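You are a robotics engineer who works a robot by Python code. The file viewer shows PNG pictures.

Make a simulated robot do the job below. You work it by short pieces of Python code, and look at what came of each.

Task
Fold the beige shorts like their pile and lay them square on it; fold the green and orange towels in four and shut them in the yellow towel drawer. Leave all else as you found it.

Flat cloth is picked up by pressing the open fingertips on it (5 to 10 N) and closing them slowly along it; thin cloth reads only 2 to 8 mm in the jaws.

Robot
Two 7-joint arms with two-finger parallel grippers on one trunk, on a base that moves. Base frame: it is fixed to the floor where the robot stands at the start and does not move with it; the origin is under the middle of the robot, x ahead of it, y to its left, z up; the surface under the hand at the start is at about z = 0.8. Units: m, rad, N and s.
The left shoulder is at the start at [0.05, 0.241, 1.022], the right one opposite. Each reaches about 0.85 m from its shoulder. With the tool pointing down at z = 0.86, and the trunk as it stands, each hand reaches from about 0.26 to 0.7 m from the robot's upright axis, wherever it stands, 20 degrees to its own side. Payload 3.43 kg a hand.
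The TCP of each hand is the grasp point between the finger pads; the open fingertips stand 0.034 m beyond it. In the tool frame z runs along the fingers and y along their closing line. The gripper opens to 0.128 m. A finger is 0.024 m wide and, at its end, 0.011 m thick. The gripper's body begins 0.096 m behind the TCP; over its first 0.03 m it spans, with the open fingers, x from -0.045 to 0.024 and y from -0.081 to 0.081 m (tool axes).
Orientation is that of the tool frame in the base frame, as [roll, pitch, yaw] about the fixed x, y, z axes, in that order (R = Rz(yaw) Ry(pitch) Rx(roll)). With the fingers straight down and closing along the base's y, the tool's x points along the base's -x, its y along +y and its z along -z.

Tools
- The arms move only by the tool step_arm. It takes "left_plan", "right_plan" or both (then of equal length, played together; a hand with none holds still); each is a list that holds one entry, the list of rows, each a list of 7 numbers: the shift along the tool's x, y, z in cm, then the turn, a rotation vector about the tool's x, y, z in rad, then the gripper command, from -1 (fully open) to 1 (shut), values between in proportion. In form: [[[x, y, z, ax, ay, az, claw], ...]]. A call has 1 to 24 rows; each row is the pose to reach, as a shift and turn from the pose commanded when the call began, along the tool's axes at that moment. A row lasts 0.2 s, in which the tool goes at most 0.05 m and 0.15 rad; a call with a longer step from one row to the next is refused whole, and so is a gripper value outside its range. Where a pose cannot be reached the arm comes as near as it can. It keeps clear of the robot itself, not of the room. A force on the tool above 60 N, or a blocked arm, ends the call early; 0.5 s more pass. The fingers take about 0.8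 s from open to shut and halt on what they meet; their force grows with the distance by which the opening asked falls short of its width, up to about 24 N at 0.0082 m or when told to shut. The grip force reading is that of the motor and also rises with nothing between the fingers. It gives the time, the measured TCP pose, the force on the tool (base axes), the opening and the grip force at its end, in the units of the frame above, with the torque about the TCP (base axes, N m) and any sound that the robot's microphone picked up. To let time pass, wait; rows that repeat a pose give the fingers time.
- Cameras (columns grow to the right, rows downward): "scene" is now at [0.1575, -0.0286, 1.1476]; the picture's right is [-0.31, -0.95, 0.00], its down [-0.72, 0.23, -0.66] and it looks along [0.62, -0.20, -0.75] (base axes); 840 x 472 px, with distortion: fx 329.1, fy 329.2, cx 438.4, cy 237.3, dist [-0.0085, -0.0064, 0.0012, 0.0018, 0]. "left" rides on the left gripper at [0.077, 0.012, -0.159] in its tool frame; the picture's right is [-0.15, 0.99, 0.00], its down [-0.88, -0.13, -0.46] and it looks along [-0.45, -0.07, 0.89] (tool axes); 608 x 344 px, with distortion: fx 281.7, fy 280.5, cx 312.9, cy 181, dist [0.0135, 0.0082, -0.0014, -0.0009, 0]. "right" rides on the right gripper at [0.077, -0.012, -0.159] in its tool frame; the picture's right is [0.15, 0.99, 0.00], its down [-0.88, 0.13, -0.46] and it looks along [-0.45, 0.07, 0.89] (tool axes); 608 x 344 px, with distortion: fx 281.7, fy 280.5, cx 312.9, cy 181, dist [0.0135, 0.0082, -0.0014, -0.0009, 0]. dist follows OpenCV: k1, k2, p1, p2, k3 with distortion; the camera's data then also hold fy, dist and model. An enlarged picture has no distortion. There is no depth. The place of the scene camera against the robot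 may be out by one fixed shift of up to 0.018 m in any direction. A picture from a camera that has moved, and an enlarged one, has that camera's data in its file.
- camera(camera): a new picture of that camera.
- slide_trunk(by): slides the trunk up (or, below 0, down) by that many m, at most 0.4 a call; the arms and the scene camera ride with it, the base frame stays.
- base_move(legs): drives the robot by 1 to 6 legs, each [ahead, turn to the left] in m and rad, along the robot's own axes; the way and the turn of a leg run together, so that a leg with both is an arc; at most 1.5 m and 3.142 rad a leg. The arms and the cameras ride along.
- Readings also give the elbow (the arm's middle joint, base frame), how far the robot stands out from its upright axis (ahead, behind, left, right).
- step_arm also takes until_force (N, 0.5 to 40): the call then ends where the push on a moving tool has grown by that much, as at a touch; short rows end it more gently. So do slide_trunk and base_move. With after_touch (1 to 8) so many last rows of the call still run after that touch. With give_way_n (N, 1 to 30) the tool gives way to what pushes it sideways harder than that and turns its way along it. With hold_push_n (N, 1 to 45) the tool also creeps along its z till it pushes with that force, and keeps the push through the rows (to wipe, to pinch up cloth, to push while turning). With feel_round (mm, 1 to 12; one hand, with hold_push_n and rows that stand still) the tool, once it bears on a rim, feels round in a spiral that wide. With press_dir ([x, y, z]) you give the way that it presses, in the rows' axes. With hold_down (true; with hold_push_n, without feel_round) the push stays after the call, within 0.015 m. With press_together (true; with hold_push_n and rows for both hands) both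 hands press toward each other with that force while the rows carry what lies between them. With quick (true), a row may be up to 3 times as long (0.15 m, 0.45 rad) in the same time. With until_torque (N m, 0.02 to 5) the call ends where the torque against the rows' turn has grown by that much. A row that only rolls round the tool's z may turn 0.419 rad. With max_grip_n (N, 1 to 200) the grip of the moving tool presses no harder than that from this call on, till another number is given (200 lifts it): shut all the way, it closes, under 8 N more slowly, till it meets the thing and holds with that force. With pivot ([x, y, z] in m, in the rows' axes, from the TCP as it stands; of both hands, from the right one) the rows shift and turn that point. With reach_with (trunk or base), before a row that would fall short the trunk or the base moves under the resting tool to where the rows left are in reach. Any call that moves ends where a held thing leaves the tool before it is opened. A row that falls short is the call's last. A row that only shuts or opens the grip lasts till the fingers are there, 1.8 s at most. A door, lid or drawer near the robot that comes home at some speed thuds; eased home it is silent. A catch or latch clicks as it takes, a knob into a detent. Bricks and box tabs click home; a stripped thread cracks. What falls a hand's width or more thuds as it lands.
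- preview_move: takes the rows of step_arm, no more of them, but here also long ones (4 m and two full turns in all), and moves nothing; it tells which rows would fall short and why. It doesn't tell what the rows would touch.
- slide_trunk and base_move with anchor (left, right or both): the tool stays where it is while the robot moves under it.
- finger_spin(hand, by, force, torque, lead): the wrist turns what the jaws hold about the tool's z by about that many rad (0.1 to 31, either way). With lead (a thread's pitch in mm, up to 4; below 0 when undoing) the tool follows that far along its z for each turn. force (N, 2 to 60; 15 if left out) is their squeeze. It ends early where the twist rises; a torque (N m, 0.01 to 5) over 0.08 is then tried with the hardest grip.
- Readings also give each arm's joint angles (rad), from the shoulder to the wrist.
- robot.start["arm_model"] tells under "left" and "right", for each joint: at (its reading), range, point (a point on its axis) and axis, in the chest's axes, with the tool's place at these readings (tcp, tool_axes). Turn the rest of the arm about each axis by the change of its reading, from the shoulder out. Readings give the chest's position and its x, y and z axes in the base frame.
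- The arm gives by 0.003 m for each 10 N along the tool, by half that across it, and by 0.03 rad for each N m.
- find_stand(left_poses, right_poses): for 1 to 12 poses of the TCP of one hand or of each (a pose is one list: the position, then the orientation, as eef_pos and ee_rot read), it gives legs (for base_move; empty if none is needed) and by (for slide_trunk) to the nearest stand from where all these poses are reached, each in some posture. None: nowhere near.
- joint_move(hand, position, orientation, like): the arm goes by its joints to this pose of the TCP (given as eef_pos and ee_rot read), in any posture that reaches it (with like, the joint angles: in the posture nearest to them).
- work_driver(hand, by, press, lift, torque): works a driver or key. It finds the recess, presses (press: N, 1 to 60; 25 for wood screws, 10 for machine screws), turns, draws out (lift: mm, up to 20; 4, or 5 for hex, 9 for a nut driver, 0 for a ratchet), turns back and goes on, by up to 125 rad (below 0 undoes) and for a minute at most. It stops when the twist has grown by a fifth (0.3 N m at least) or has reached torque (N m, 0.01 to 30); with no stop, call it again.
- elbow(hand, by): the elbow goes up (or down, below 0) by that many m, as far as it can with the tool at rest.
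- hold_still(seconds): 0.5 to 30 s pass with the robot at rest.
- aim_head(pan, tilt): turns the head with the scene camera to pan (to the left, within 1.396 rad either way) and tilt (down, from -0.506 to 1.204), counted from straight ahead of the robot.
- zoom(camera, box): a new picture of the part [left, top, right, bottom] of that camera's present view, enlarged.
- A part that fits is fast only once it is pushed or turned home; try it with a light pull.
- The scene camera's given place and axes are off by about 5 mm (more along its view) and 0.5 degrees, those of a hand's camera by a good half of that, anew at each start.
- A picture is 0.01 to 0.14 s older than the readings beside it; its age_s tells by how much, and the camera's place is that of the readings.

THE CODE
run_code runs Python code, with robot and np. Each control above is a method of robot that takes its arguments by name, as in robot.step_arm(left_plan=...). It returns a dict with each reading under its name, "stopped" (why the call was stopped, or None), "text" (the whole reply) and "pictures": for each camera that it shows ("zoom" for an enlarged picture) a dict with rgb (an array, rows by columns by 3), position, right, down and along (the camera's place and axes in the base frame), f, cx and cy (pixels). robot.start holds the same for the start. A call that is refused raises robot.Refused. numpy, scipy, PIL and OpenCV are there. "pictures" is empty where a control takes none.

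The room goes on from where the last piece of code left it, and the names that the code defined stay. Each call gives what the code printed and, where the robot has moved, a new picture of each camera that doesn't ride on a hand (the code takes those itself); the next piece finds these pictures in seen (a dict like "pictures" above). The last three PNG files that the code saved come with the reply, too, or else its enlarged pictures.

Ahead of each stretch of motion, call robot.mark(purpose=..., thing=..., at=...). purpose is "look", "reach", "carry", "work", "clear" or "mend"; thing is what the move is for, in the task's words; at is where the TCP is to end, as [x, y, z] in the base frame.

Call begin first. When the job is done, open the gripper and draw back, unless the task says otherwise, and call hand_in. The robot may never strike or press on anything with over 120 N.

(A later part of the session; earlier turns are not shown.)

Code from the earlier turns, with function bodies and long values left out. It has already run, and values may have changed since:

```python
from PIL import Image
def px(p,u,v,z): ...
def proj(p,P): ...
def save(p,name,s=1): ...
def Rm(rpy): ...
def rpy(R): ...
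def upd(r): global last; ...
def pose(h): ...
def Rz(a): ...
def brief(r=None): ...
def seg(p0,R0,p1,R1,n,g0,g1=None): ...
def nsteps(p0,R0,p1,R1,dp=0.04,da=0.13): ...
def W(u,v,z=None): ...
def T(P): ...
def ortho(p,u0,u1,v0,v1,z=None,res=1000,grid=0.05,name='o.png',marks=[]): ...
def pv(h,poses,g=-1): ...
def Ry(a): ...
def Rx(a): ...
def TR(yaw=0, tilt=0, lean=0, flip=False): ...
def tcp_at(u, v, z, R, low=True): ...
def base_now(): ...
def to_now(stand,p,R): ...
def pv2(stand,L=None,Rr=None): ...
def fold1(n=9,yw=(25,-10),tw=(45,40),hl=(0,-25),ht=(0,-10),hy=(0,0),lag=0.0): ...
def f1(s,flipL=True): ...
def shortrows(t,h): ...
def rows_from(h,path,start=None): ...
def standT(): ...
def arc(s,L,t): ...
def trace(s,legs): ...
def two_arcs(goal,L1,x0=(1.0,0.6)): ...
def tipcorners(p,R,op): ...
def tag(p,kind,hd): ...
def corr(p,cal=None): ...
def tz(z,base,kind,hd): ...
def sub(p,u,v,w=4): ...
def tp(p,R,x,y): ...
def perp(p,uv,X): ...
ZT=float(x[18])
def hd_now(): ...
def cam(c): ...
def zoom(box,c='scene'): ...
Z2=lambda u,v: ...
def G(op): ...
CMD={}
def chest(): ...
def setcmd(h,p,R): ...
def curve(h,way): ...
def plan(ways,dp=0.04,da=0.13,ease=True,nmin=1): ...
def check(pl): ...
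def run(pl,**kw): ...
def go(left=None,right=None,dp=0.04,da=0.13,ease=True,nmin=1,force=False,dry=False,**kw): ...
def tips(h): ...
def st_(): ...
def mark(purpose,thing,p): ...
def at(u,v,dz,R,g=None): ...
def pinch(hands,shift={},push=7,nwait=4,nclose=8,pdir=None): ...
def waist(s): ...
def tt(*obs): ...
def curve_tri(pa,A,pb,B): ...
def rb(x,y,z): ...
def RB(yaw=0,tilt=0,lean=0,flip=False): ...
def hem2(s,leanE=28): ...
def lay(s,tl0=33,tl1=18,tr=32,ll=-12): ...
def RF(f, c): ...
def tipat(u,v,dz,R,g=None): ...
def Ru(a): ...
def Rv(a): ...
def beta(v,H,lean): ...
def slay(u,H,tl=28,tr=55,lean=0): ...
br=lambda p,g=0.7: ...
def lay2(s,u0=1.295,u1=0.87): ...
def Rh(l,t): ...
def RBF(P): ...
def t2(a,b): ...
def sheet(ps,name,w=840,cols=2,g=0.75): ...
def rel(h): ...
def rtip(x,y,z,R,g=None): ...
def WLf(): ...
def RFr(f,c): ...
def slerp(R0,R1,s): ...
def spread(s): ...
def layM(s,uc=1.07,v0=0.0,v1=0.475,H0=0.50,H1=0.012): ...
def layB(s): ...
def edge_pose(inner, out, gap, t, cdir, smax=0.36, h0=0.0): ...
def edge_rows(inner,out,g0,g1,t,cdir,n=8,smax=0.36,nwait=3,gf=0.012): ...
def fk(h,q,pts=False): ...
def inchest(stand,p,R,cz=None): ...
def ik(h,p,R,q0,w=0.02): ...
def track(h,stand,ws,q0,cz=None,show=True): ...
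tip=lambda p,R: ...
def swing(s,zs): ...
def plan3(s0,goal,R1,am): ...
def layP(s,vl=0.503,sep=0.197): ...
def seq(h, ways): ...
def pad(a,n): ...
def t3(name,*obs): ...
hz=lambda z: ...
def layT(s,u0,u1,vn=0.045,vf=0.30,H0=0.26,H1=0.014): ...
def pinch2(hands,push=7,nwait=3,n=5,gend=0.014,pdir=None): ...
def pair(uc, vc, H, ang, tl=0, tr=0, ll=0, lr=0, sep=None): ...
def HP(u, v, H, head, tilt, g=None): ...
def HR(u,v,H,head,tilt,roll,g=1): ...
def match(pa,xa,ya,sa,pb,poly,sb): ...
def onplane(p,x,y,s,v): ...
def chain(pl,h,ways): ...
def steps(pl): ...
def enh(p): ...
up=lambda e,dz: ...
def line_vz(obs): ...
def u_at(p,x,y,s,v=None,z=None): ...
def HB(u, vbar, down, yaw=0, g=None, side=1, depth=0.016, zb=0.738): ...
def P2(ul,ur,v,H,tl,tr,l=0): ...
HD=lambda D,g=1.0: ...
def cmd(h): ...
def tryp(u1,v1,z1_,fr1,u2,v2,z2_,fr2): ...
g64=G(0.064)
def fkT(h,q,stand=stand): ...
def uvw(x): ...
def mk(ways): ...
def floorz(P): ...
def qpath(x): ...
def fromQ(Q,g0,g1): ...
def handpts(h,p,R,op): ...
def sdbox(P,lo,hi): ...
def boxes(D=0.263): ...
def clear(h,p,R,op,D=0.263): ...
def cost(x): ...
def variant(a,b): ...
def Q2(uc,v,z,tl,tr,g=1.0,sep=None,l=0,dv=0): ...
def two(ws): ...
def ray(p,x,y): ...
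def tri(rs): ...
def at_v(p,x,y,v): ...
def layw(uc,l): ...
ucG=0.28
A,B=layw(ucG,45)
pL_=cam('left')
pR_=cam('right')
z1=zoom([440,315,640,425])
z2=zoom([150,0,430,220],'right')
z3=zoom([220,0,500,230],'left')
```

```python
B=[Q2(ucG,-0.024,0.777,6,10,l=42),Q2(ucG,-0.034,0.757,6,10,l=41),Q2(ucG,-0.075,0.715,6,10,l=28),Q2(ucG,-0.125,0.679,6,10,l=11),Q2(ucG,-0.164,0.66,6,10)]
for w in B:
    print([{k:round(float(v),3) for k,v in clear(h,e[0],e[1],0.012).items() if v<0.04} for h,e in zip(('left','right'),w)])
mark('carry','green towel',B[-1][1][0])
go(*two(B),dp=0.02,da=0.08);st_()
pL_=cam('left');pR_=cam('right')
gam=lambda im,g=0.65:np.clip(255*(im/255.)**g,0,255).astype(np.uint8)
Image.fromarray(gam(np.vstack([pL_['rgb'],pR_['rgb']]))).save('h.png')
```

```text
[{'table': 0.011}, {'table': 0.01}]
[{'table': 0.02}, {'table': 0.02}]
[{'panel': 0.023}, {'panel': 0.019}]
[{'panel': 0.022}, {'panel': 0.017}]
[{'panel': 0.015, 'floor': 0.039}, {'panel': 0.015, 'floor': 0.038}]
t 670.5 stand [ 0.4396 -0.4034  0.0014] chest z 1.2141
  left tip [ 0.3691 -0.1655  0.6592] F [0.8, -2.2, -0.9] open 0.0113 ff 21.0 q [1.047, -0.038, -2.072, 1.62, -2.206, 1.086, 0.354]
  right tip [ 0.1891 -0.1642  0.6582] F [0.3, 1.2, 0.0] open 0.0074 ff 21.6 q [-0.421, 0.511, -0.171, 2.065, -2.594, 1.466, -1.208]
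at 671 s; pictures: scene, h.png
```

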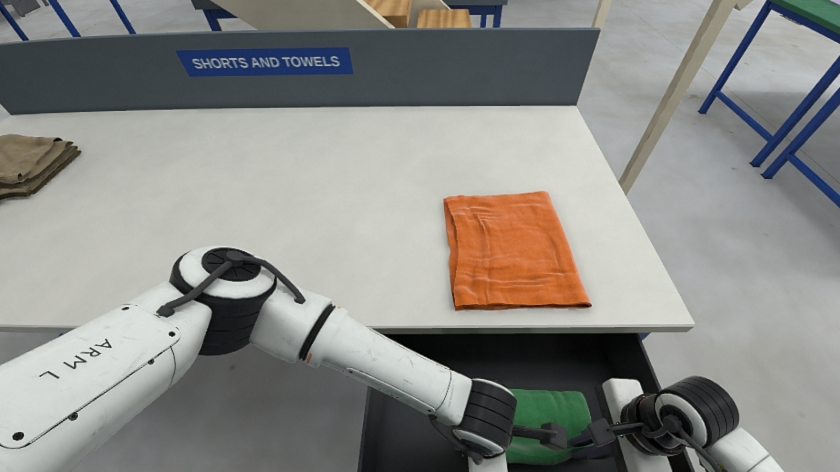

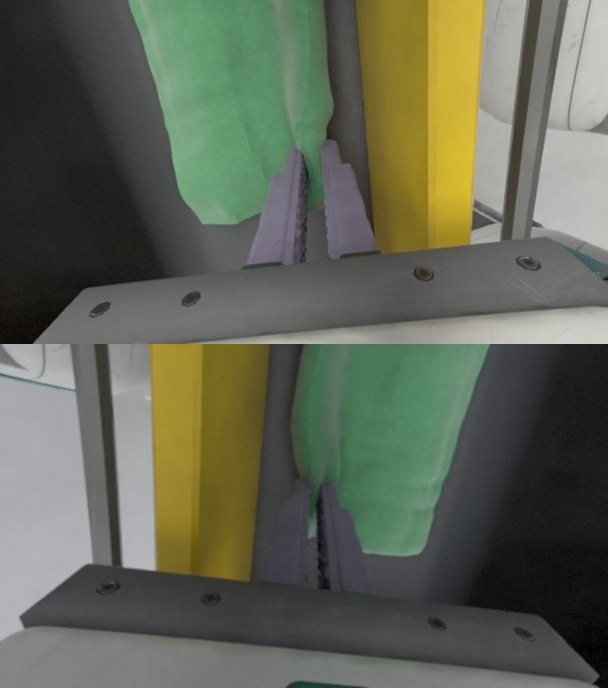

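```python
pl_=dict(pL_);pl_['rgb']=gam(pL_['rgb']);pr_=dict(pR_);pr_['rgb']=gam(pR_['rgb'])
ortho(pl_,0.2,0.48,-0.28,0.05,0.63,1800,0.05,'a.png');ortho(pr_,0.08,0.36,-0.28,0.05,0.63,1800,0.05,'b.png')
z1=zoom([480,365,640,472]);Image.fromarray(gam(z1['rgb'])).save('z1.png')
# floor/front wall junction from both hand cameras
for p,pts in((pL_,[(358,10),(368,200)]),(pR_,[(270,5),(252,230)])):
    for x,y in pts:
        o,dv_=ray(p,x,y);print([T(o+dv_*(zz-o[2])/dv_[2]).round(3) for zz in(0.61,0.62,0.63)])
```

```text
[array([ 0.266, -0.214,  0.61 ]), array([ 0.267, -0.212,  0.62 ]), array([ 0.269, -0.211,  0.63 ])]
[array([ 0.427, -0.209,  0.61 ]), array([ 0.423, -0.208,  0.62 ]), array([ 0.418, -0.206,  0.63 ])]
[array([ 0.3 , -0.21,  0.61]), array([ 0.298, -0.209,  0.62 ]), array([ 0.295, -0.207,  0.63 ])]
[array([ 0.105, -0.209,  0.61 ]), array([ 0.11 , -0.208,  0.62 ]), array([ 0.116, -0.207,  0.63 ])]
at 671 s; pictures: a.png, b.png, z1.png
```

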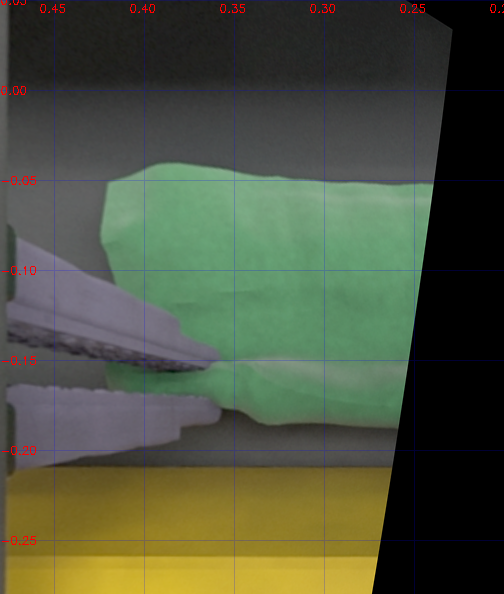

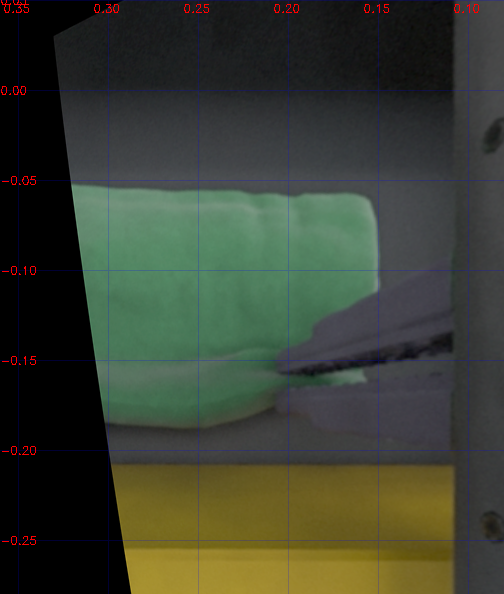

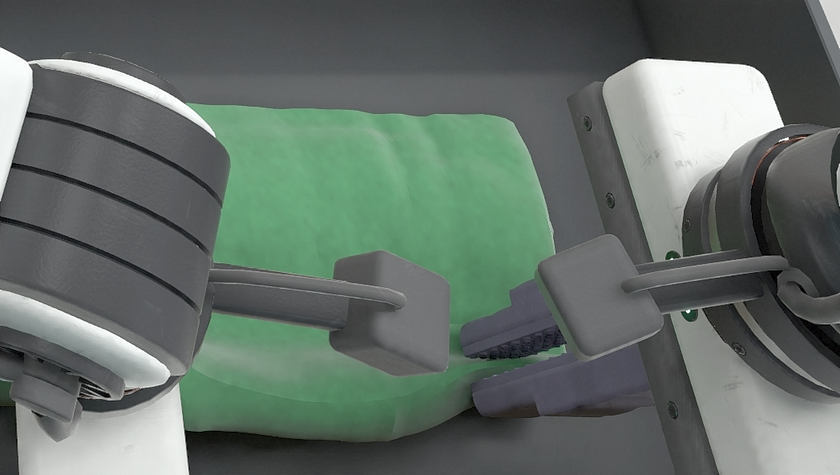

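```python
g30=G(0.03)
seq=[Q2(ucG,-0.164,0.659,6,10,g=G(0.02)),Q2(ucG,-0.165,0.657,6,10,g=g30,l=-2),Q2(ucG,-0.168,0.654,6,10,g=g30,l=-4),Q2(ucG,-0.172,0.652,6,10,g=g30,l=-6),Q2(ucG,-0.175,0.653,6,10,g=g30,l=-8),
     Q2(ucG,-0.175,0.668,6,10,g=g30,l=-8),Q2(ucG,-0.17,0.70,6,10,g=g30,l=-6),Q2(ucG,-0.16,0.74,7,10,g=G(0.036),l=-4),Q2(ucG,-0.145,0.775,8,10,g=G(0.045),l=-2),Q2(ucG,-0.135,0.795,9,10,g=G(0.05),l=0)]
for w in seq:
    print([{k:round(float(v),3) for k,v in clear(h,e[0],e[1],0.064*(1-e[2])).items() if v<0.03} for h,e in zip(('left','right'),w)])
pl=dict(zip(('left','right'),two(seq)));t=check(pl);print(t,steps(pl))
if 'every row' in t:
    mark('clear','green towel',seq[-1][1][0]);run(pl);st_()
    pL_=cam('left');pR_=cam('right');Image.fromarray(gam(np.vstack([pL_['rgb'],pR_['rgb']]))).save('h.png')
    pl_=dict(pL_);pl_['rgb']=gam(pL_['rgb']);pr_=dict(pR_);pr_['rgb']=gam(pR_['rgb'])
    ortho(pl_,0.1,0.48,-0.28,0.05,0.635,1800,0.05,'a.png');ortho(pr_,0.08,0.46,-0.28,0.05,0.635,1800,0.05,'b.png')
```

```text
[{'panel': 0.011}, {'panel': 0.011}]
[{'panel': 0.008}, {'panel': 0.008}]
[{'panel': 0.009}, {'panel': 0.009}]
[{'panel': 0.008, 'floor': 0.028}, {'panel': 0.008, 'floor': 0.027}]
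[{'panel': 0.008, 'floor': 0.028}, {'panel': 0.008, 'floor': 0.027}]
[{'panel': 0.008}, {'panel': 0.008}]
[{'panel': 0.013}, {'panel': 0.013}]
[{'panel': 0.02}, {'panel': 0.02}]
[{}, {}]
[{}, {}]
every row is in reach {'left': (np.float64(0.041), 0.039), 'right': (np.float64(0.041), 0.035)}
t 673.0 stand [ 0.4396 -0.4034  0.0014] chest z 1.2133
  left tip [ 0.3731 -0.1367  0.7932] F [0.0, -1.6, -0.4] open 0.0499 ff 0.0 q [1.319, 0.07, -1.878, 1.918, -1.983, 1.211, 0.363]
  right tip [ 0.1887 -0.1352  0.7926] F [0.1, -0.1, -0.3] open 0.0502 ff 0.0 q [-0.183, 0.805, -0.194, 2.361, -2.25, 1.724, -0.86]
at 673 s; pictures: scene, h.png, a.png, b.png
```

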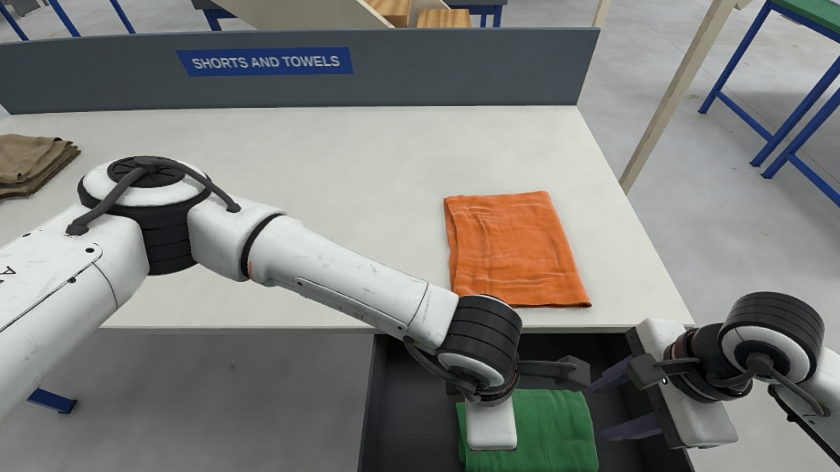

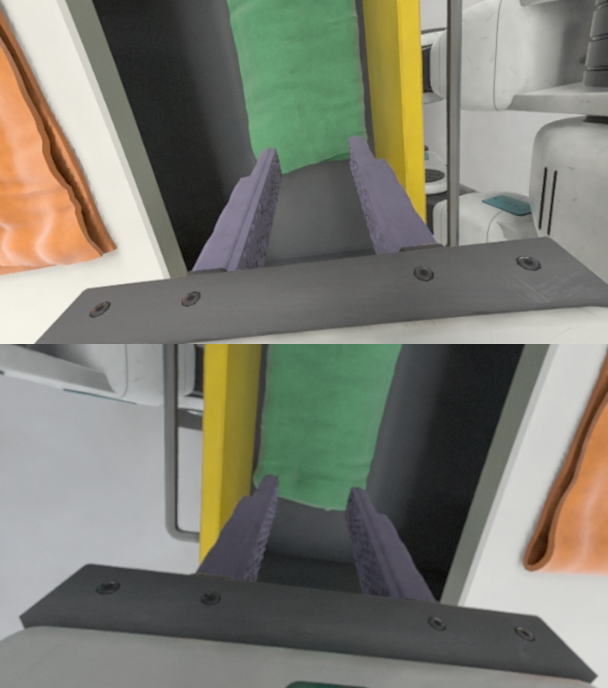

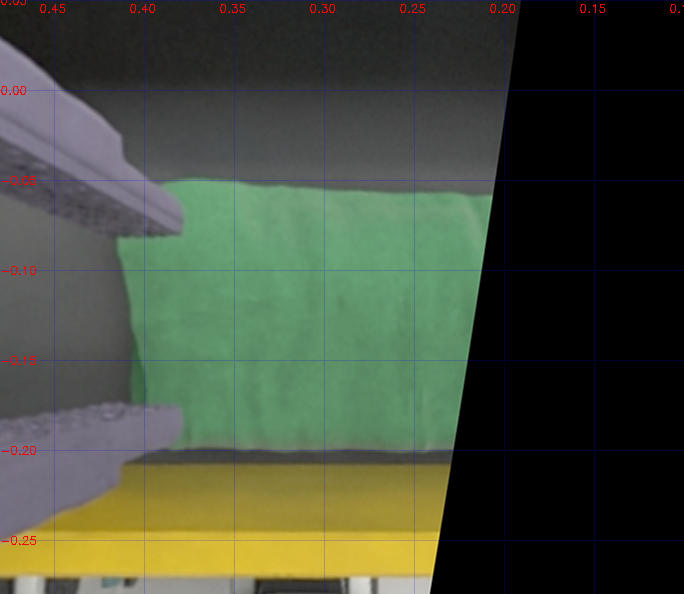

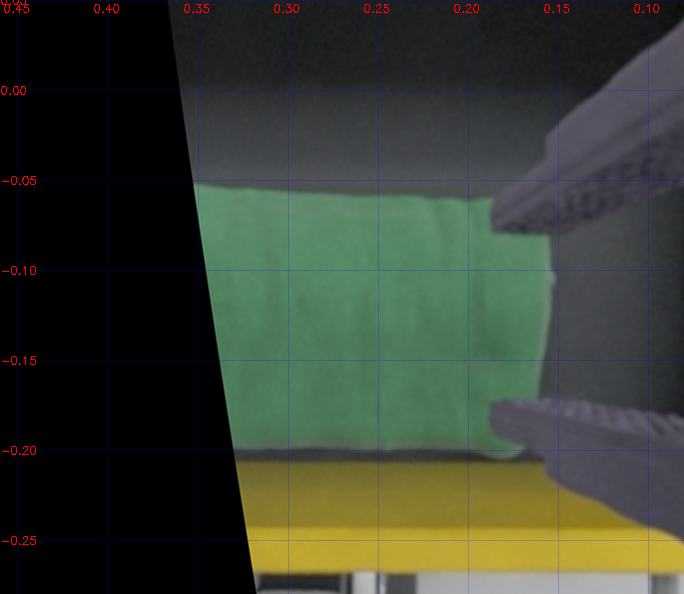

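```python
z1=zoom([440,370,620,472]);Image.fromarray(gam(z1['rgb'])).save('z1.png')
z2=zoom([200,0,420,200],'right');Image.fromarray(gam(z2['rgb'],0.55)).save('z2.png')
z3=zoom([200,0,420,200],'left');Image.fromarray(gam(z3['rgb'],0.6)).save('z3.png')
```

```text
at 673 s; pictures: z1.png, z2.png, z3.png
```

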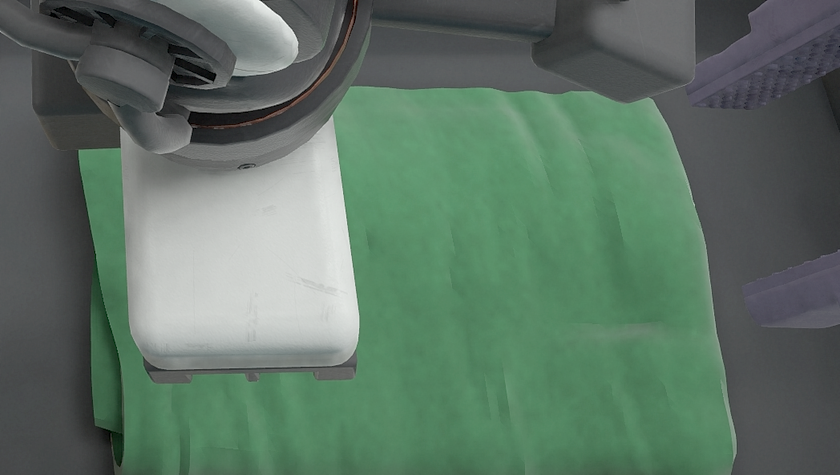

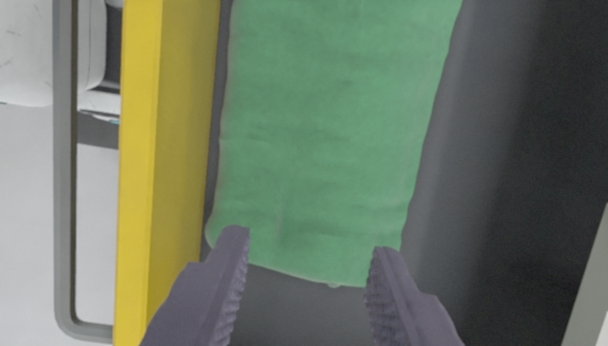

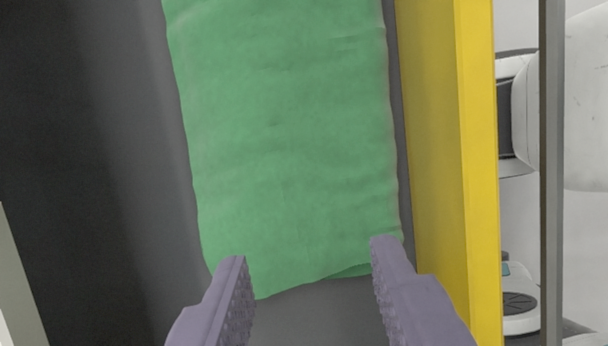

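```python
def O2(ul,ur,vl,vr,H,tl,tr,g):
    a=P2(ul,ur,vl,H,tl,tr)[0];b=P2(ul,ur,vr,H,tl,tr)[1];return (a[0],a[1],g),(b[0],b[1],g)
for tl in(4,6,8,10,12,14):
    ws_=[Q2(0.285,-0.06,0.86,8,9,g=G(0.058),sep=0.17),Q2(0.29,0.06,0.885,tl,8,g=g64,sep=0.178),O2(0.383,0.20,0.187,0.187,0.055,tl,7,g64),O2(0.383,0.20,0.187,0.187,0.0,tl,7,g64)]
    pl=plan(dict(zip(('left','right'),two(ws_))));t=check(pl);print(tl,len(pl['left']),t[:170])
    e=ws_[-1][0];print('   ',ik('left',*inchest(standT(),e[0],e[1]),[1.3,0,-1.5,0.6,-1.6,1.3,-1])[0].round(2))
ps=cam('scene');ortho(ps,0.1,0.5,-0.02,0.4,ZT+0.006,1500,0.05,'a.png');None
```

```text
4 15 left hand would fall short: row 12, 13, 14, 15 (row 12: the arm would meet the robot's body; short by 0.007 m and 0.0 rad; the last pose is in reach with the trunk moved 
    [ 1.3  -0.4  -1.56  0.13 -1.66  1.27 -1.04]
6 15 left hand would fall short: row 13, 14, 15 (row 13: the arm would meet the robot's body; short by 0.014 m and 0.0 rad; the last pose is in reach with the trunk moved by -
    [ 1.3  -0.38 -1.54  0.14 -1.64  1.27 -1.06]
8 15 left hand would fall short: row 14, 15 (row 14: the arm would meet the robot's body; short by 0.011 m and 0.0 rad; the last pose is in reach with the trunk moved by -0.05
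    [ 1.3  -0.37 -1.52  0.14 -1.63  1.26 -1.08]
10 15 left hand would fall short: row 15 (row 15: the arm would meet the robot's body; short by 0.012 m and 0.0 rad; the last pose is in reach with the trunk moved by -0.05 m; 
    [ 1.3  -0.35 -1.51  0.14 -1.61  1.25 -1.1 ]
12 15 every row is in reach
    [ 1.29 -0.3  -1.49  0.23 -1.6   1.24 -1.09]
14 15 every row is in reach
    [ 1.28 -0.22 -1.49  0.35 -1.59  1.23 -1.05]
at 673 s; pictures: scene, a.png
```

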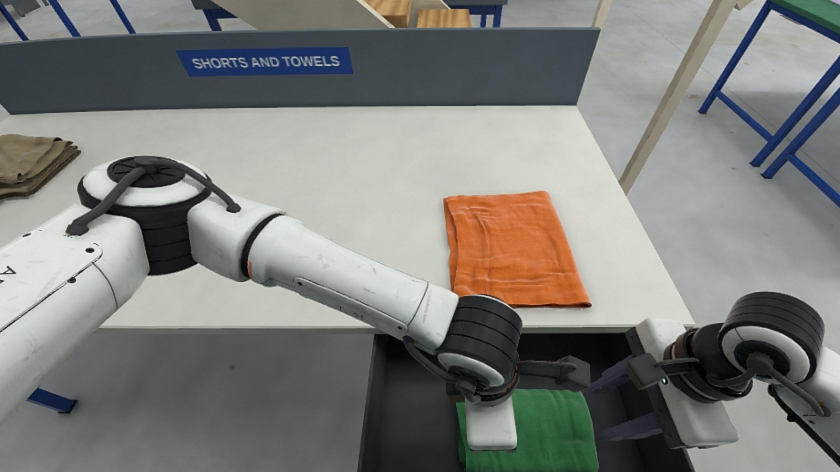

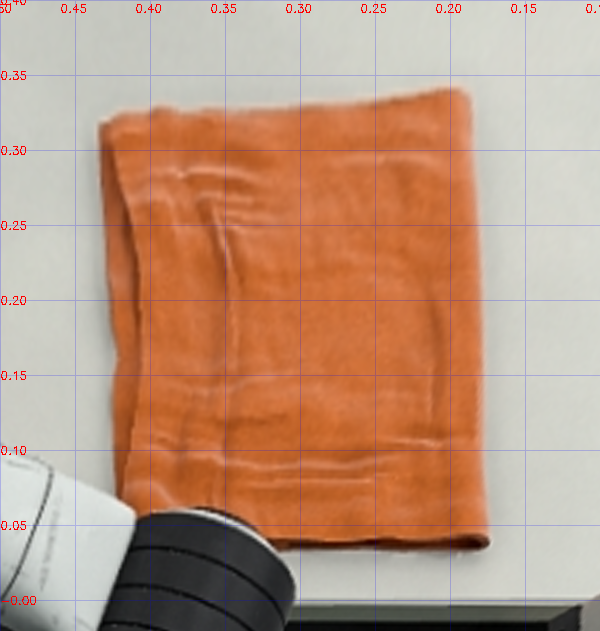

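```python
g70=G(0.07)
ws_=[Q2(0.285,-0.075,0.855,10,9,g=G(0.058),sep=0.168),Q2(0.29,0.05,0.885,12,7,g=G(0.066),sep=0.178),O2(0.383,0.20,0.187,0.19,0.05,13,6,g70)]
pl=plan(dict(zip(('left','right'),two(ws_))),0.04)
print([round(float(min(min(clear(h,*pl[h][i][:2],0.064*(1-pl[h][i][2])).values()) for h in pl)),3) for i in range(len(pl['left']))])
mark('reach','orange towel',ws_[-1][1][0])
go(*two(ws_));st_()
pL_=cam('left');pR_=cam('right');Image.fromarray(np.vstack([pL_['rgb'],pR_['rgb']])).save('h.png')
a=ortho(pL_,0.13,0.48,-0.02,0.38,ZT+0.006,1500,0.05,'a.png');b=ortho(pR_,0.11,0.46,-0.02,0.38,ZT+0.006,1500,0.05,'b.png')
```

```text
[0.07, 0.074, 0.065, 0.065, 0.076, 0.083, 0.082, 0.076, 0.067, 0.057, 0.047]
t 675.8 stand [ 0.4396 -0.4034  0.0014] chest z 1.2142
  left tip [0.3934 0.1848 0.8462] F [-0.7, -2.0, -0.2] open 0.0709 ff 0.1 q [1.386, -0.143, -1.585, 0.545, -1.485, 1.281, -0.927]
  right tip [0.1921 0.1904 0.8487] F [0.0, 0.3, 1.7] open 0.0695 ff 0.0 q [1.101, 0.468, -0.925, 1.021, -2.044, 1.639, -1.18]
at 676 s; pictures: scene, h.png, a.png, b.png
```

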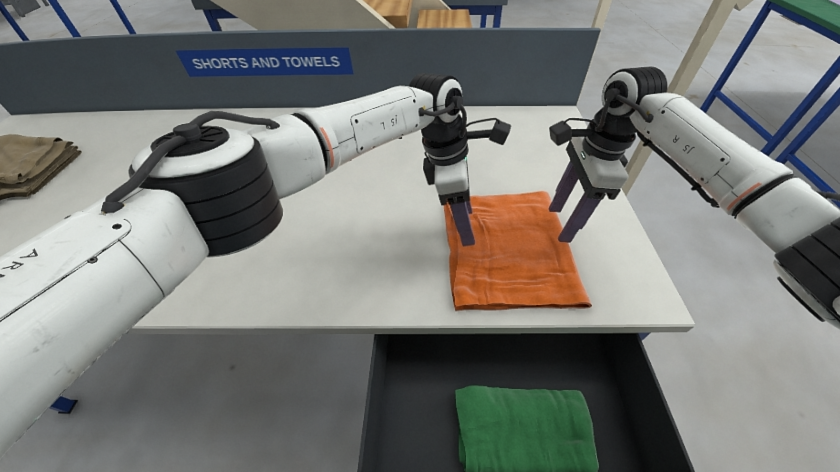

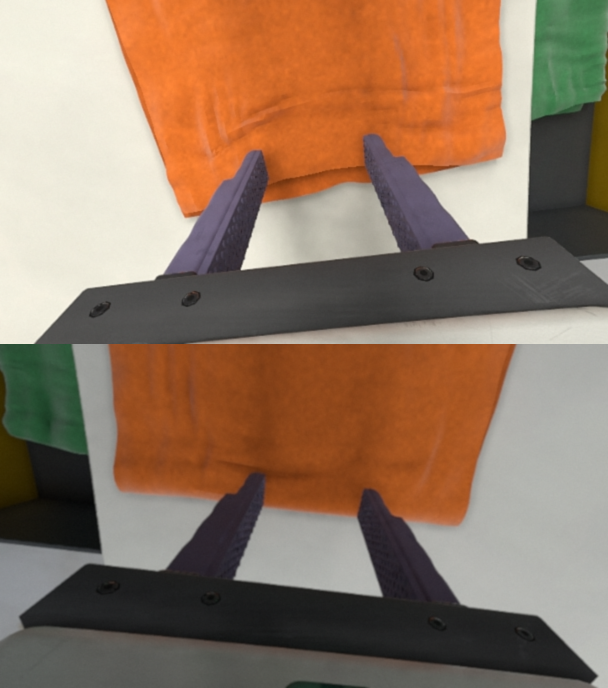

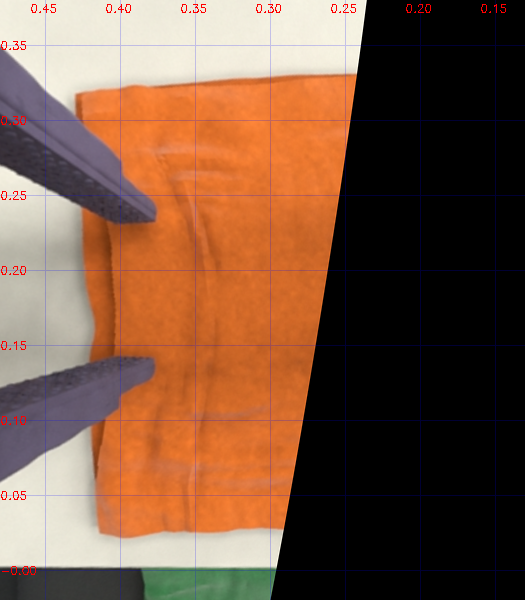

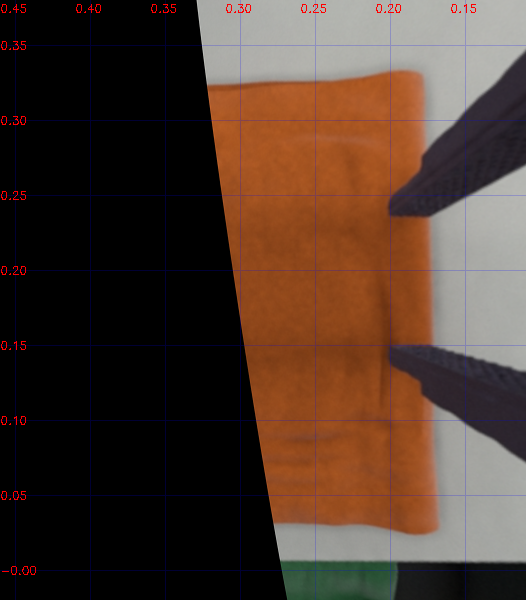

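```python
eL,eR=O2(0.386,0.199,0.183,0.187,0.0125,13,4,g70);eR=up(eR,-0.001)
go([up(eL,-0.012)],[up(eR,-0.012)],dry=True)
mark('reach','orange towel',eR[0])
go([eL],[eR],dp=0.02,nmin=3);st_()
mark('work','orange towel',eR[0])
r=pinch2(['left','right'],push=8,nwait=4,n=9,gend=0.02);st_()
pL_=cam('left');pR_=cam('right');Image.fromarray(np.vstack([pL_['rgb'],pR_['rgb']])).save('h.png')
```

```text
2 rows: every row is in reach
t 677.2 stand [ 0.4396 -0.4034  0.0014] chest z 1.2142
  left tip [0.3968 0.182  0.8092] F [0.2, -2.4, 0.1] open 0.07 ff 0.2 q [1.323, -0.161, -1.6, 0.492, -1.501, 1.225, -0.965]
  right tip [0.1939 0.1869 0.8103] F [-0.6, 1.6, 3.2] open 0.0693 ff 0.0 q [1.056, 0.449, -0.962, 0.986, -2.079, 1.567, -1.183]
t 683.0 stand [ 0.4396 -0.4034  0.0014] chest z 1.2143
  left tip [0.3941 0.182  0.8062] F [0.3, -2.8, 9.3] open 0.0122 ff 21.8 q [1.316, -0.176, -1.6, 0.468, -1.503, 1.215, -0.972]
  right tip [0.1952 0.1873 0.8081] F [-0.2, -0.6, 8.2] open 0.0115 ff 24.2 q [1.054, 0.447, -0.97, 0.988, -2.086, 1.557, -1.175]
at 683 s; pictures: scene, h.png
```

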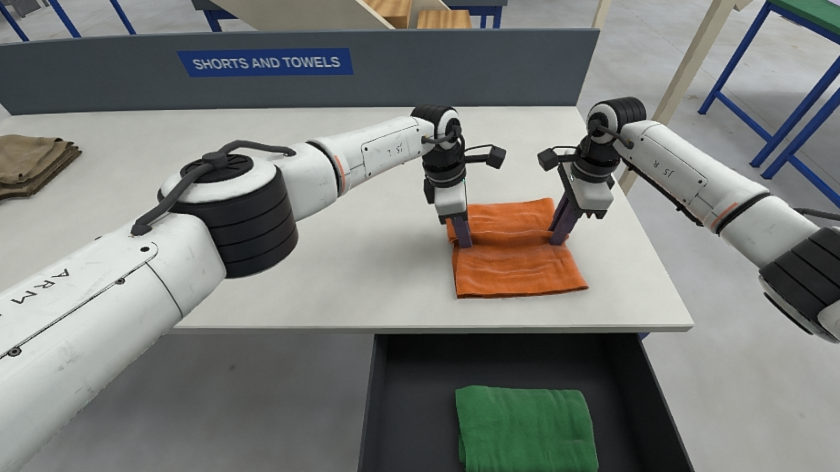

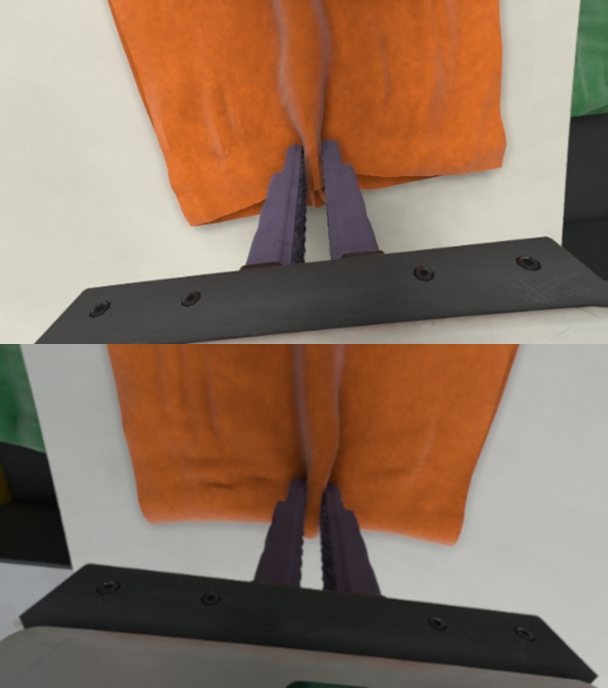

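```python
CMD.clear()
tl_=T(tip(*pose('left')));tr_=T(tip(*pose('right')));print(tl_,tr_)
S0=np.linalg.norm((tl_-tr_)[:2])-0.002;uc0=(tl_[0]+tr_[0])/2;print(S0,uc0)
ucO=0.276;TL,TR=13,4
w1=[Q2(uc0,0.184,0.87,TL,TR,dv=-0.002),Q2(uc0,0.172,0.945,TL,TR,dv=-0.001),Q2(uc0-0.003,0.12,0.975,TL,TR),Q2(uc0-0.008,0.03,0.975,TL,TR,l=3),Q2(ucO,-0.045,0.945,TL,TR,l=9),Q2(ucO,-0.052,0.875,TL,TR,l=20),Q2(ucO,-0.045,0.81,TL,TR,l=34)]
B=[Q2(ucO,-0.034,0.785,TL,TR,l=40),Q2(ucO,-0.044,0.765,TL,TR,l=38),Q2(ucO,-0.08,0.728,TL,TR,l=27),Q2(ucO,-0.12,0.695,TL,TR,l=12),Q2(ucO,-0.152,0.675,TL,TR,l=2)]
for w in w1[-2:]+B:
    print([{k:round(float(v),3) for k,v in clear(h,e[0],e[1],0.012).items() if v<0.04} for h,e in zip(('left','right'),w)])
pl=plan(dict(zip(('left','right'),two(w1+B))));t=check(pl);print(t)
if 'every row' in t:
    mark('carry','orange towel',B[-1][1][0])
    go(*two(w1),dp=0.028,da=0.1);st_()
    pL_=cam('left');pR_=cam('right');Image.fromarray(np.vstack([pL_['rgb'],pR_['rgb']])).save('h.png')
    z1=zoom([430,300,640,430]);Image.fromarray(z1['rgb']).save('z1.png')
    z2=zoom([150,0,430,220],'right');Image.fromarray(gam(z2['rgb'])).save('z2.png')
    z3=zoom([220,0,500,230],'left')
```

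```text
[0.3825 0.1819 0.809 ] [0.2008 0.1873 0.8085]
0.17972228834139822 0.29164479607524946
[{}, {}]
[{'table': 0.035}, {'table': 0.036}]
[{'table': 0.019}, {'table': 0.02}]
[{'table': 0.029}, {'table': 0.03}]
[{'panel': 0.03}, {'panel': 0.04}]
[{'panel': 0.028}, {'panel': 0.038}]
[{'panel': 0.024}, {'panel': 0.024}]
right hand would fall short: row 15, 16, 17, 18, 19 (row 15: joint 5 at its end (1 is at the shoulder); short by 0.01 m and 0.035 rad; another posture of the arm reaches the last pose; with reach_with the robot looks for a place from which the rows are in reach)
at 683 s; pictures: scene
```

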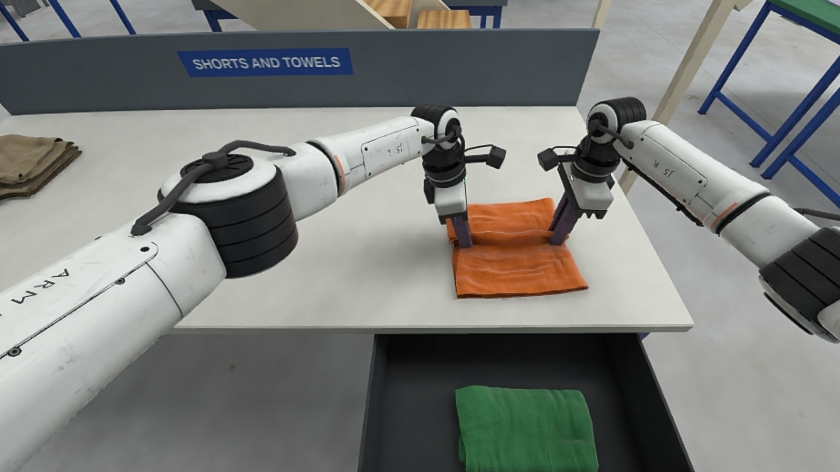

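```python
def layO(TL,TR,L):
    m=lambda s:(13+(TL-13)*s,4+(TR-4)*s)
    w1=[Q2(uc0,0.184,0.87,*m(0),dv=-0.002),Q2(uc0,0.172,0.945,*m(0.1),dv=-0.001),Q2(uc0-0.003,0.12,0.975,*m(0.3)),Q2(uc0-0.008,0.03,0.975,*m(0.6),l=3),Q2(ucO,-0.045,0.945,*m(0.9),l=8),Q2(ucO,-0.052,0.875,TL,TR,l=L*0.47),Q2(ucO,-0.045,0.81,TL,TR,l=L*0.83)]
    B=[Q2(ucO,-0.034,0.785,TL,TR,l=L),Q2(ucO,-0.044,0.765,TL,TR,l=L*0.95),Q2(ucO,-0.08,0.728,TL,TR,l=L*0.67),Q2(ucO,-0.12,0.695,TL,TR,l=L*0.3),Q2(ucO,-0.152,0.675,TL,TR,l=2)]
    return w1,B
for c in((13,4,30),(13,4,34),(12,6,34),(12,6,38),(11,7,38),(10,8,38),(10,8,42),(9,9,42)):
    w1,B=layO(*c);pl=plan(dict(zip(('left','right'),two(w1+B))));t=check(pl);print(c,t[:140])
```

```text
(13, 4, 30) every row is in reach
(13, 4, 34) right hand would fall short: row 17, 18 (row 17: joint 5 at its end (1 is at the shoulder); short by 0.018 m and 0.035 rad; another posture 
(12, 6, 34) every row is in reach
(12, 6, 38) every row is in reach
(11, 7, 38) every row is in reach
(10, 8, 38) every row is in reach
(10, 8, 42) every row is in reach
(9, 9, 42) every row is in reach
at 683 s; pictures: scene
```

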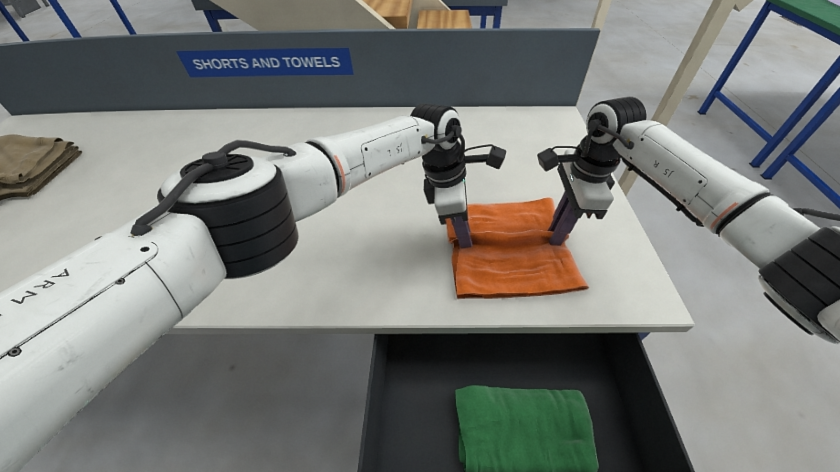

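```python
TL,TR,LL=12,7,38
w1,B=layO(TL,TR,LL)
mark('carry','orange towel',B[-1][1][0])
go(*two(w1),dp=0.028,da=0.1);st_()
pL_=cam('left');pR_=cam('right');Image.fromarray(np.vstack([pL_['rgb'],pR_['rgb']])).save('h.png')
z1=zoom([430,300,640,430]);Image.fromarray(z1['rgb']).save('z1.png')
z2=zoom([130,0,430,220],'right');Image.fromarray(gam(z2['rgb'])).save('z2.png')
z3=zoom([220,0,500,230],'left')
```

```text
t 687.2 stand [ 0.4396 -0.4034  0.0014] chest z 1.2132
  left tip [ 0.3779 -0.0442  0.8026] F [-0.3, -3.4, -1.1] open 0.0106 ff 18.1 q [1.379, -0.007, -2.087, 2.009, -2.574, 1.375, 0.681]
  right tip [ 0.1775 -0.0444  0.8058] F [-1.0, 1.7, 1.2] open 0.0097 ff 20.5 q [0.36, 1.356, -1.145, 2.435, -2.85, 0.972, -0.225]
at 688 s; pictures: scene, h.png, z1.png, z2.png
```

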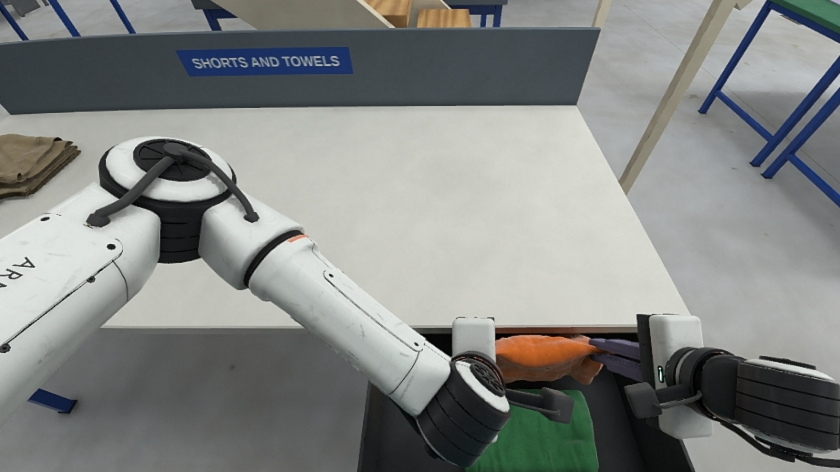

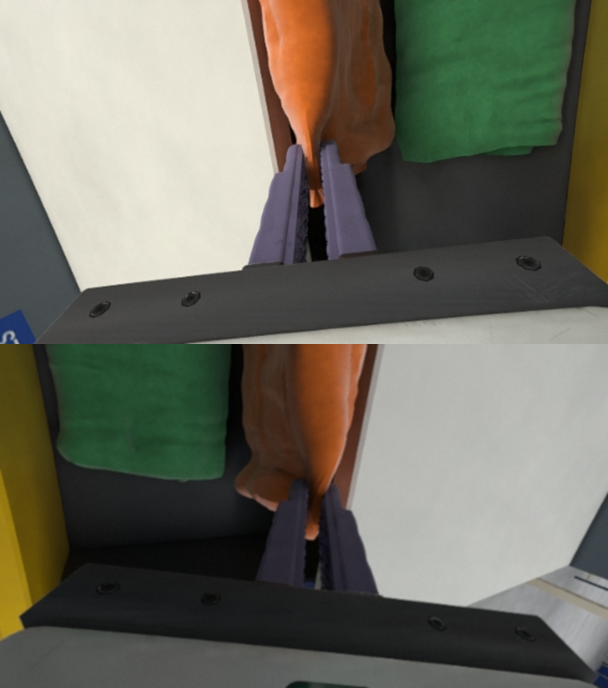

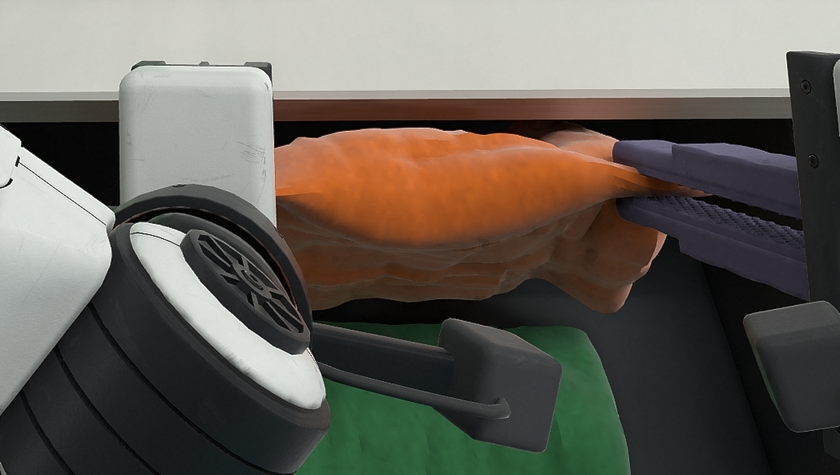

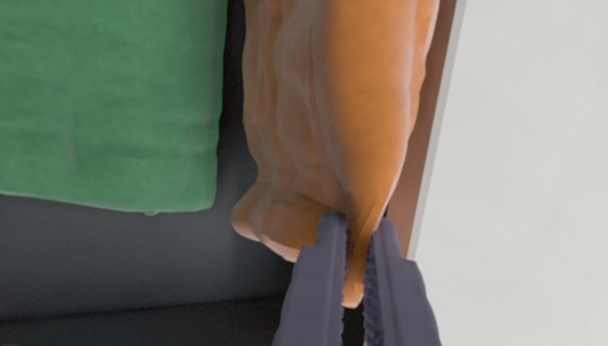

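```python
for nm,a,b in(('corner',(612,311),(234,225)),('hinge',(530,280),(259,178))):
    X,e=tri([(z1,*a),(z2,*b)]);print(nm,T(X).round(3),np.round(e,4))
X,e=tri([(z1,577,329),(z2,213,208)]);print('green corner',T(X).round(3),np.round(e,4))
for zz in(0.65,0.66,0.67,0.68):
    out=[]
    for p,x,y in((z1,470,300),(z1,330,308),(z2,245,100),(pL_,385,30),(pL_,393,140)):
        o,dv_=ray(p,x,y);out.append(T(o+dv_*(zz-o[2])/dv_[2]).round(3)[:2])
    print(zz,out)
```

```text
corner [ 0.148 -0.048  0.639] [0.0034 0.0034]
hinge [ 0.184 -0.027  0.628] [0.0044 0.0044]
green corner [ 0.144 -0.042  0.571] [0.0001 0.0001]
0.65 [array([ 0.229, -0.048]), array([ 0.306, -0.052]), array([ 0.238, -0.045]), array([ 0.267, -0.052]), array([ 0.384, -0.053])]
0.66 [array([ 0.232, -0.051]), array([ 0.308, -0.055]), array([ 0.238, -0.048]), array([ 0.269, -0.055]), array([ 0.383, -0.056])]
0.67 [array([ 0.235, -0.054]), array([ 0.31 , -0.058]), array([ 0.238, -0.052]), array([ 0.271, -0.059]), array([ 0.381, -0.06 ])]
0.68 [array([ 0.239, -0.057]), array([ 0.312, -0.06 ]), array([ 0.237, -0.055]), array([ 0.273, -0.062]), array([ 0.379, -0.063])]
at 688 s; pictures: none, as the robot has not moved
```

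```python
B=[Q2(ucO,-0.036,0.785,TL,TR,l=LL-1),Q2(ucO,-0.045,0.764,TL,TR,l=LL*0.95),Q2(ucO,-0.08,0.727,TL,TR,l=LL*0.67),Q2(ucO,-0.121,0.693,TL,TR,l=LL*0.3),Q2(ucO,-0.157,0.672,TL,TR,l=1)]
for w in B:
    print([{k:round(float(v),3) for k,v in clear(h,e[0],e[1],0.012).items() if v<0.04} for h,e in zip(('left','right'),w)])
mark('carry','orange towel',B[-1][1][0])
go(*two(B),dp=0.02,da=0.08);st_()
pL_=cam('left');pR_=cam('right')
Image.fromarray(gam(np.vstack([pL_['rgb'],pR_['rgb']]),0.8)).save('h.png')
pl_=dict(pL_);pl_['rgb']=gam(pL_['rgb'],0.8);pr_=dict(pR_);pr_['rgb']=gam(pR_['rgb'],0.8)
ortho(pl_,0.2,0.48,-0.28,0.05,0.645,1800,0.05,'a.png');ortho(pr_,0.08,0.36,-0.28,0.05,0.645,1800,0.05,'b.png');None
```

```text
[{'table': 0.021}, {'table': 0.022}]
[{'table': 0.03}, {'table': 0.03}]
[{'panel': 0.034}, {'panel': 0.039}]
[{'panel': 0.028}, {'panel': 0.034}]
[{'panel': 0.02}, {'panel': 0.02}]
t 691.2 stand [ 0.4396 -0.4033  0.0014] chest z 1.2136
  left tip [ 0.3776 -0.1562  0.6701] F [0.2, -2.2, 0.1] open 0.0101 ff 16.2 q [1.168, 0.012, -2.168, 1.731, -2.248, 0.918, 0.469]
  right tip [ 0.1766 -0.1578  0.6695] F [0.1, 0.2, 1.7] open 0.0097 ff 20.1 q [-0.422, 0.487, -0.136, 2.103, -2.655, 1.525, -1.22]
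at 691 s; pictures: scene, h.png, a.png, b.png
```

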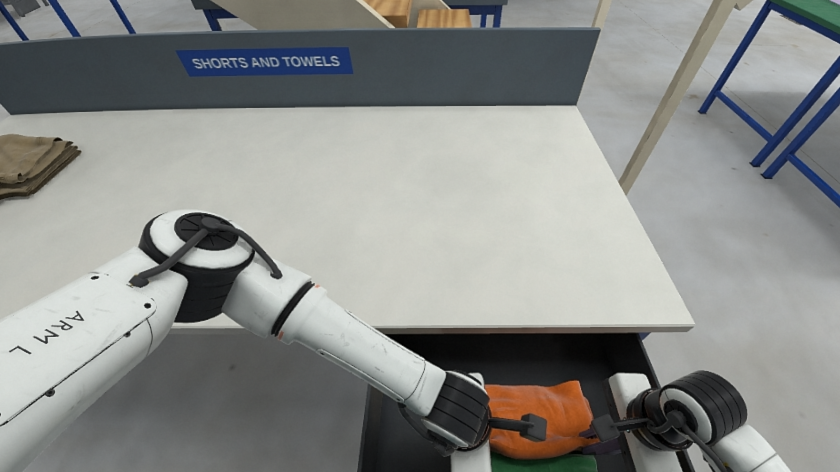

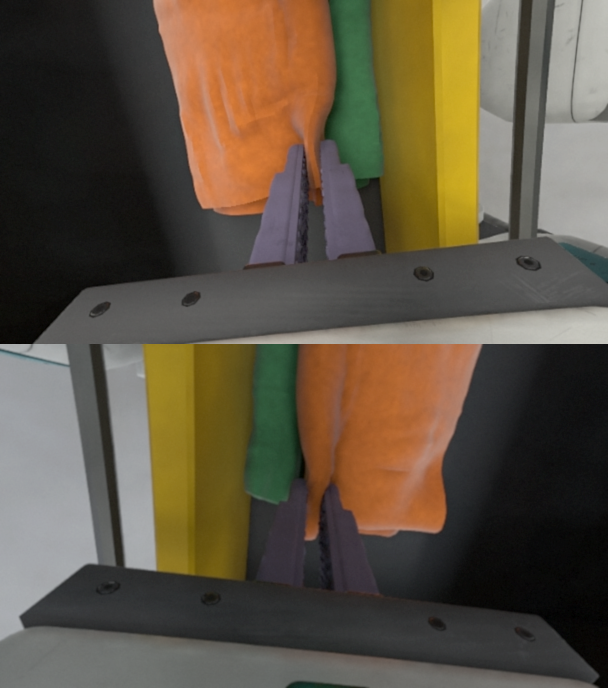

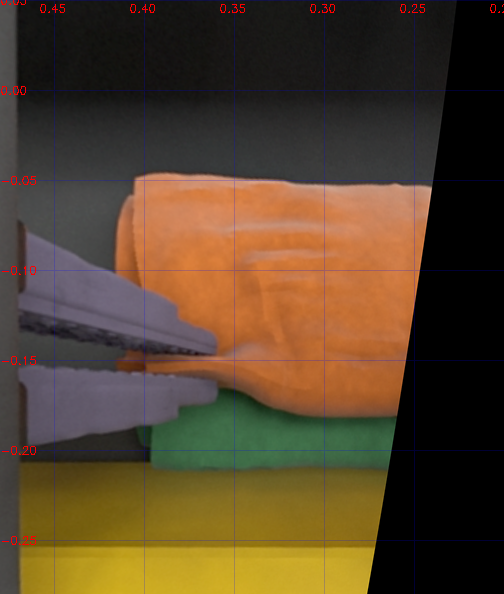

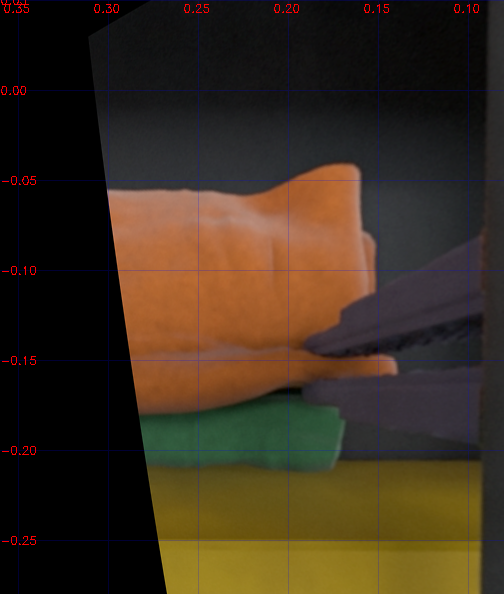

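```python
seq=[Q2(ucO,-0.157,0.671,TL,TR,g=G(0.02),l=1),Q2(ucO,-0.159,0.669,TL,TR,g=g30,l=0),Q2(ucO,-0.164,0.666,TL,TR,g=g30,l=-2),Q2(ucO,-0.171,0.663,TL,TR,g=g30,l=-5),Q2(ucO,-0.176,0.663,TL,TR,g=g30,l=-8),
     Q2(ucO,-0.176,0.678,TL,TR,g=g30,l=-8),Q2(ucO,-0.171,0.708,TL,TR,g=g30,l=-6),Q2(ucO,-0.162,0.745,TL,TR+1,g=G(0.036),l=-4),Q2(ucO,-0.15,0.78,TL,TR+2,g=G(0.04),l=-2),Q2(ucO,-0.143,0.80,TL,TR+3,g=G(0.04),l=0)]
print([round(float(min(min(clear(h,e[0],e[1],0.064*(1-e[2])).values()) for h,e in zip(('left','right'),w))),3) for w in seq])
pl=dict(zip(('left','right'),two(seq)));t=check(pl);print(t,steps(pl))
if 'every row' in t:
    mark('clear','orange towel',seq[-1][1][0]);run(pl);st_()
    pL_=cam('left');pR_=cam('right');Image.fromarray(gam(np.vstack([pL_['rgb'],pR_['rgb']]),0.8)).save('h.png')
    pl_=dict(pL_);pl_['rgb']=gam(pL_['rgb'],0.8);pr_=dict(pR_);pr_['rgb']=gam(pR_['rgb'],0.8)
    ortho(pl_,0.1,0.48,-0.28,0.05,0.65,1800,0.05,'a.png');ortho(pr_,0.08,0.46,-0.28,0.05,0.65,1800,0.05,'b.png')
```

```text
[0.016, 0.011, 0.009, 0.007, 0.007, 0.007, 0.012, 0.018, 0.032, 0.048]
every row is in reach {'left': (np.float64(0.038), 0.054), 'right': (np.float64(0.038), 0.053)}
t 693.7 stand [ 0.4396 -0.4034  0.0014] chest z 1.2138
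  left tip [ 0.3776 -0.1425  0.7977] F [-0.2, -2.7, -1.2] open 0.04 ff 0.0 q [1.45, 0.072, -1.991, 1.993, -1.976, 1.049, 0.468]
  right tip [ 0.1744 -0.1435  0.7958] F [-0.3, 0.3, -1.2] open 0.0398 ff 0.0 q [-0.251, 0.829, -0.112, 2.372, -2.211, 1.716, -0.894]
at 694 s; pictures: scene, h.png, a.png, b.png
```

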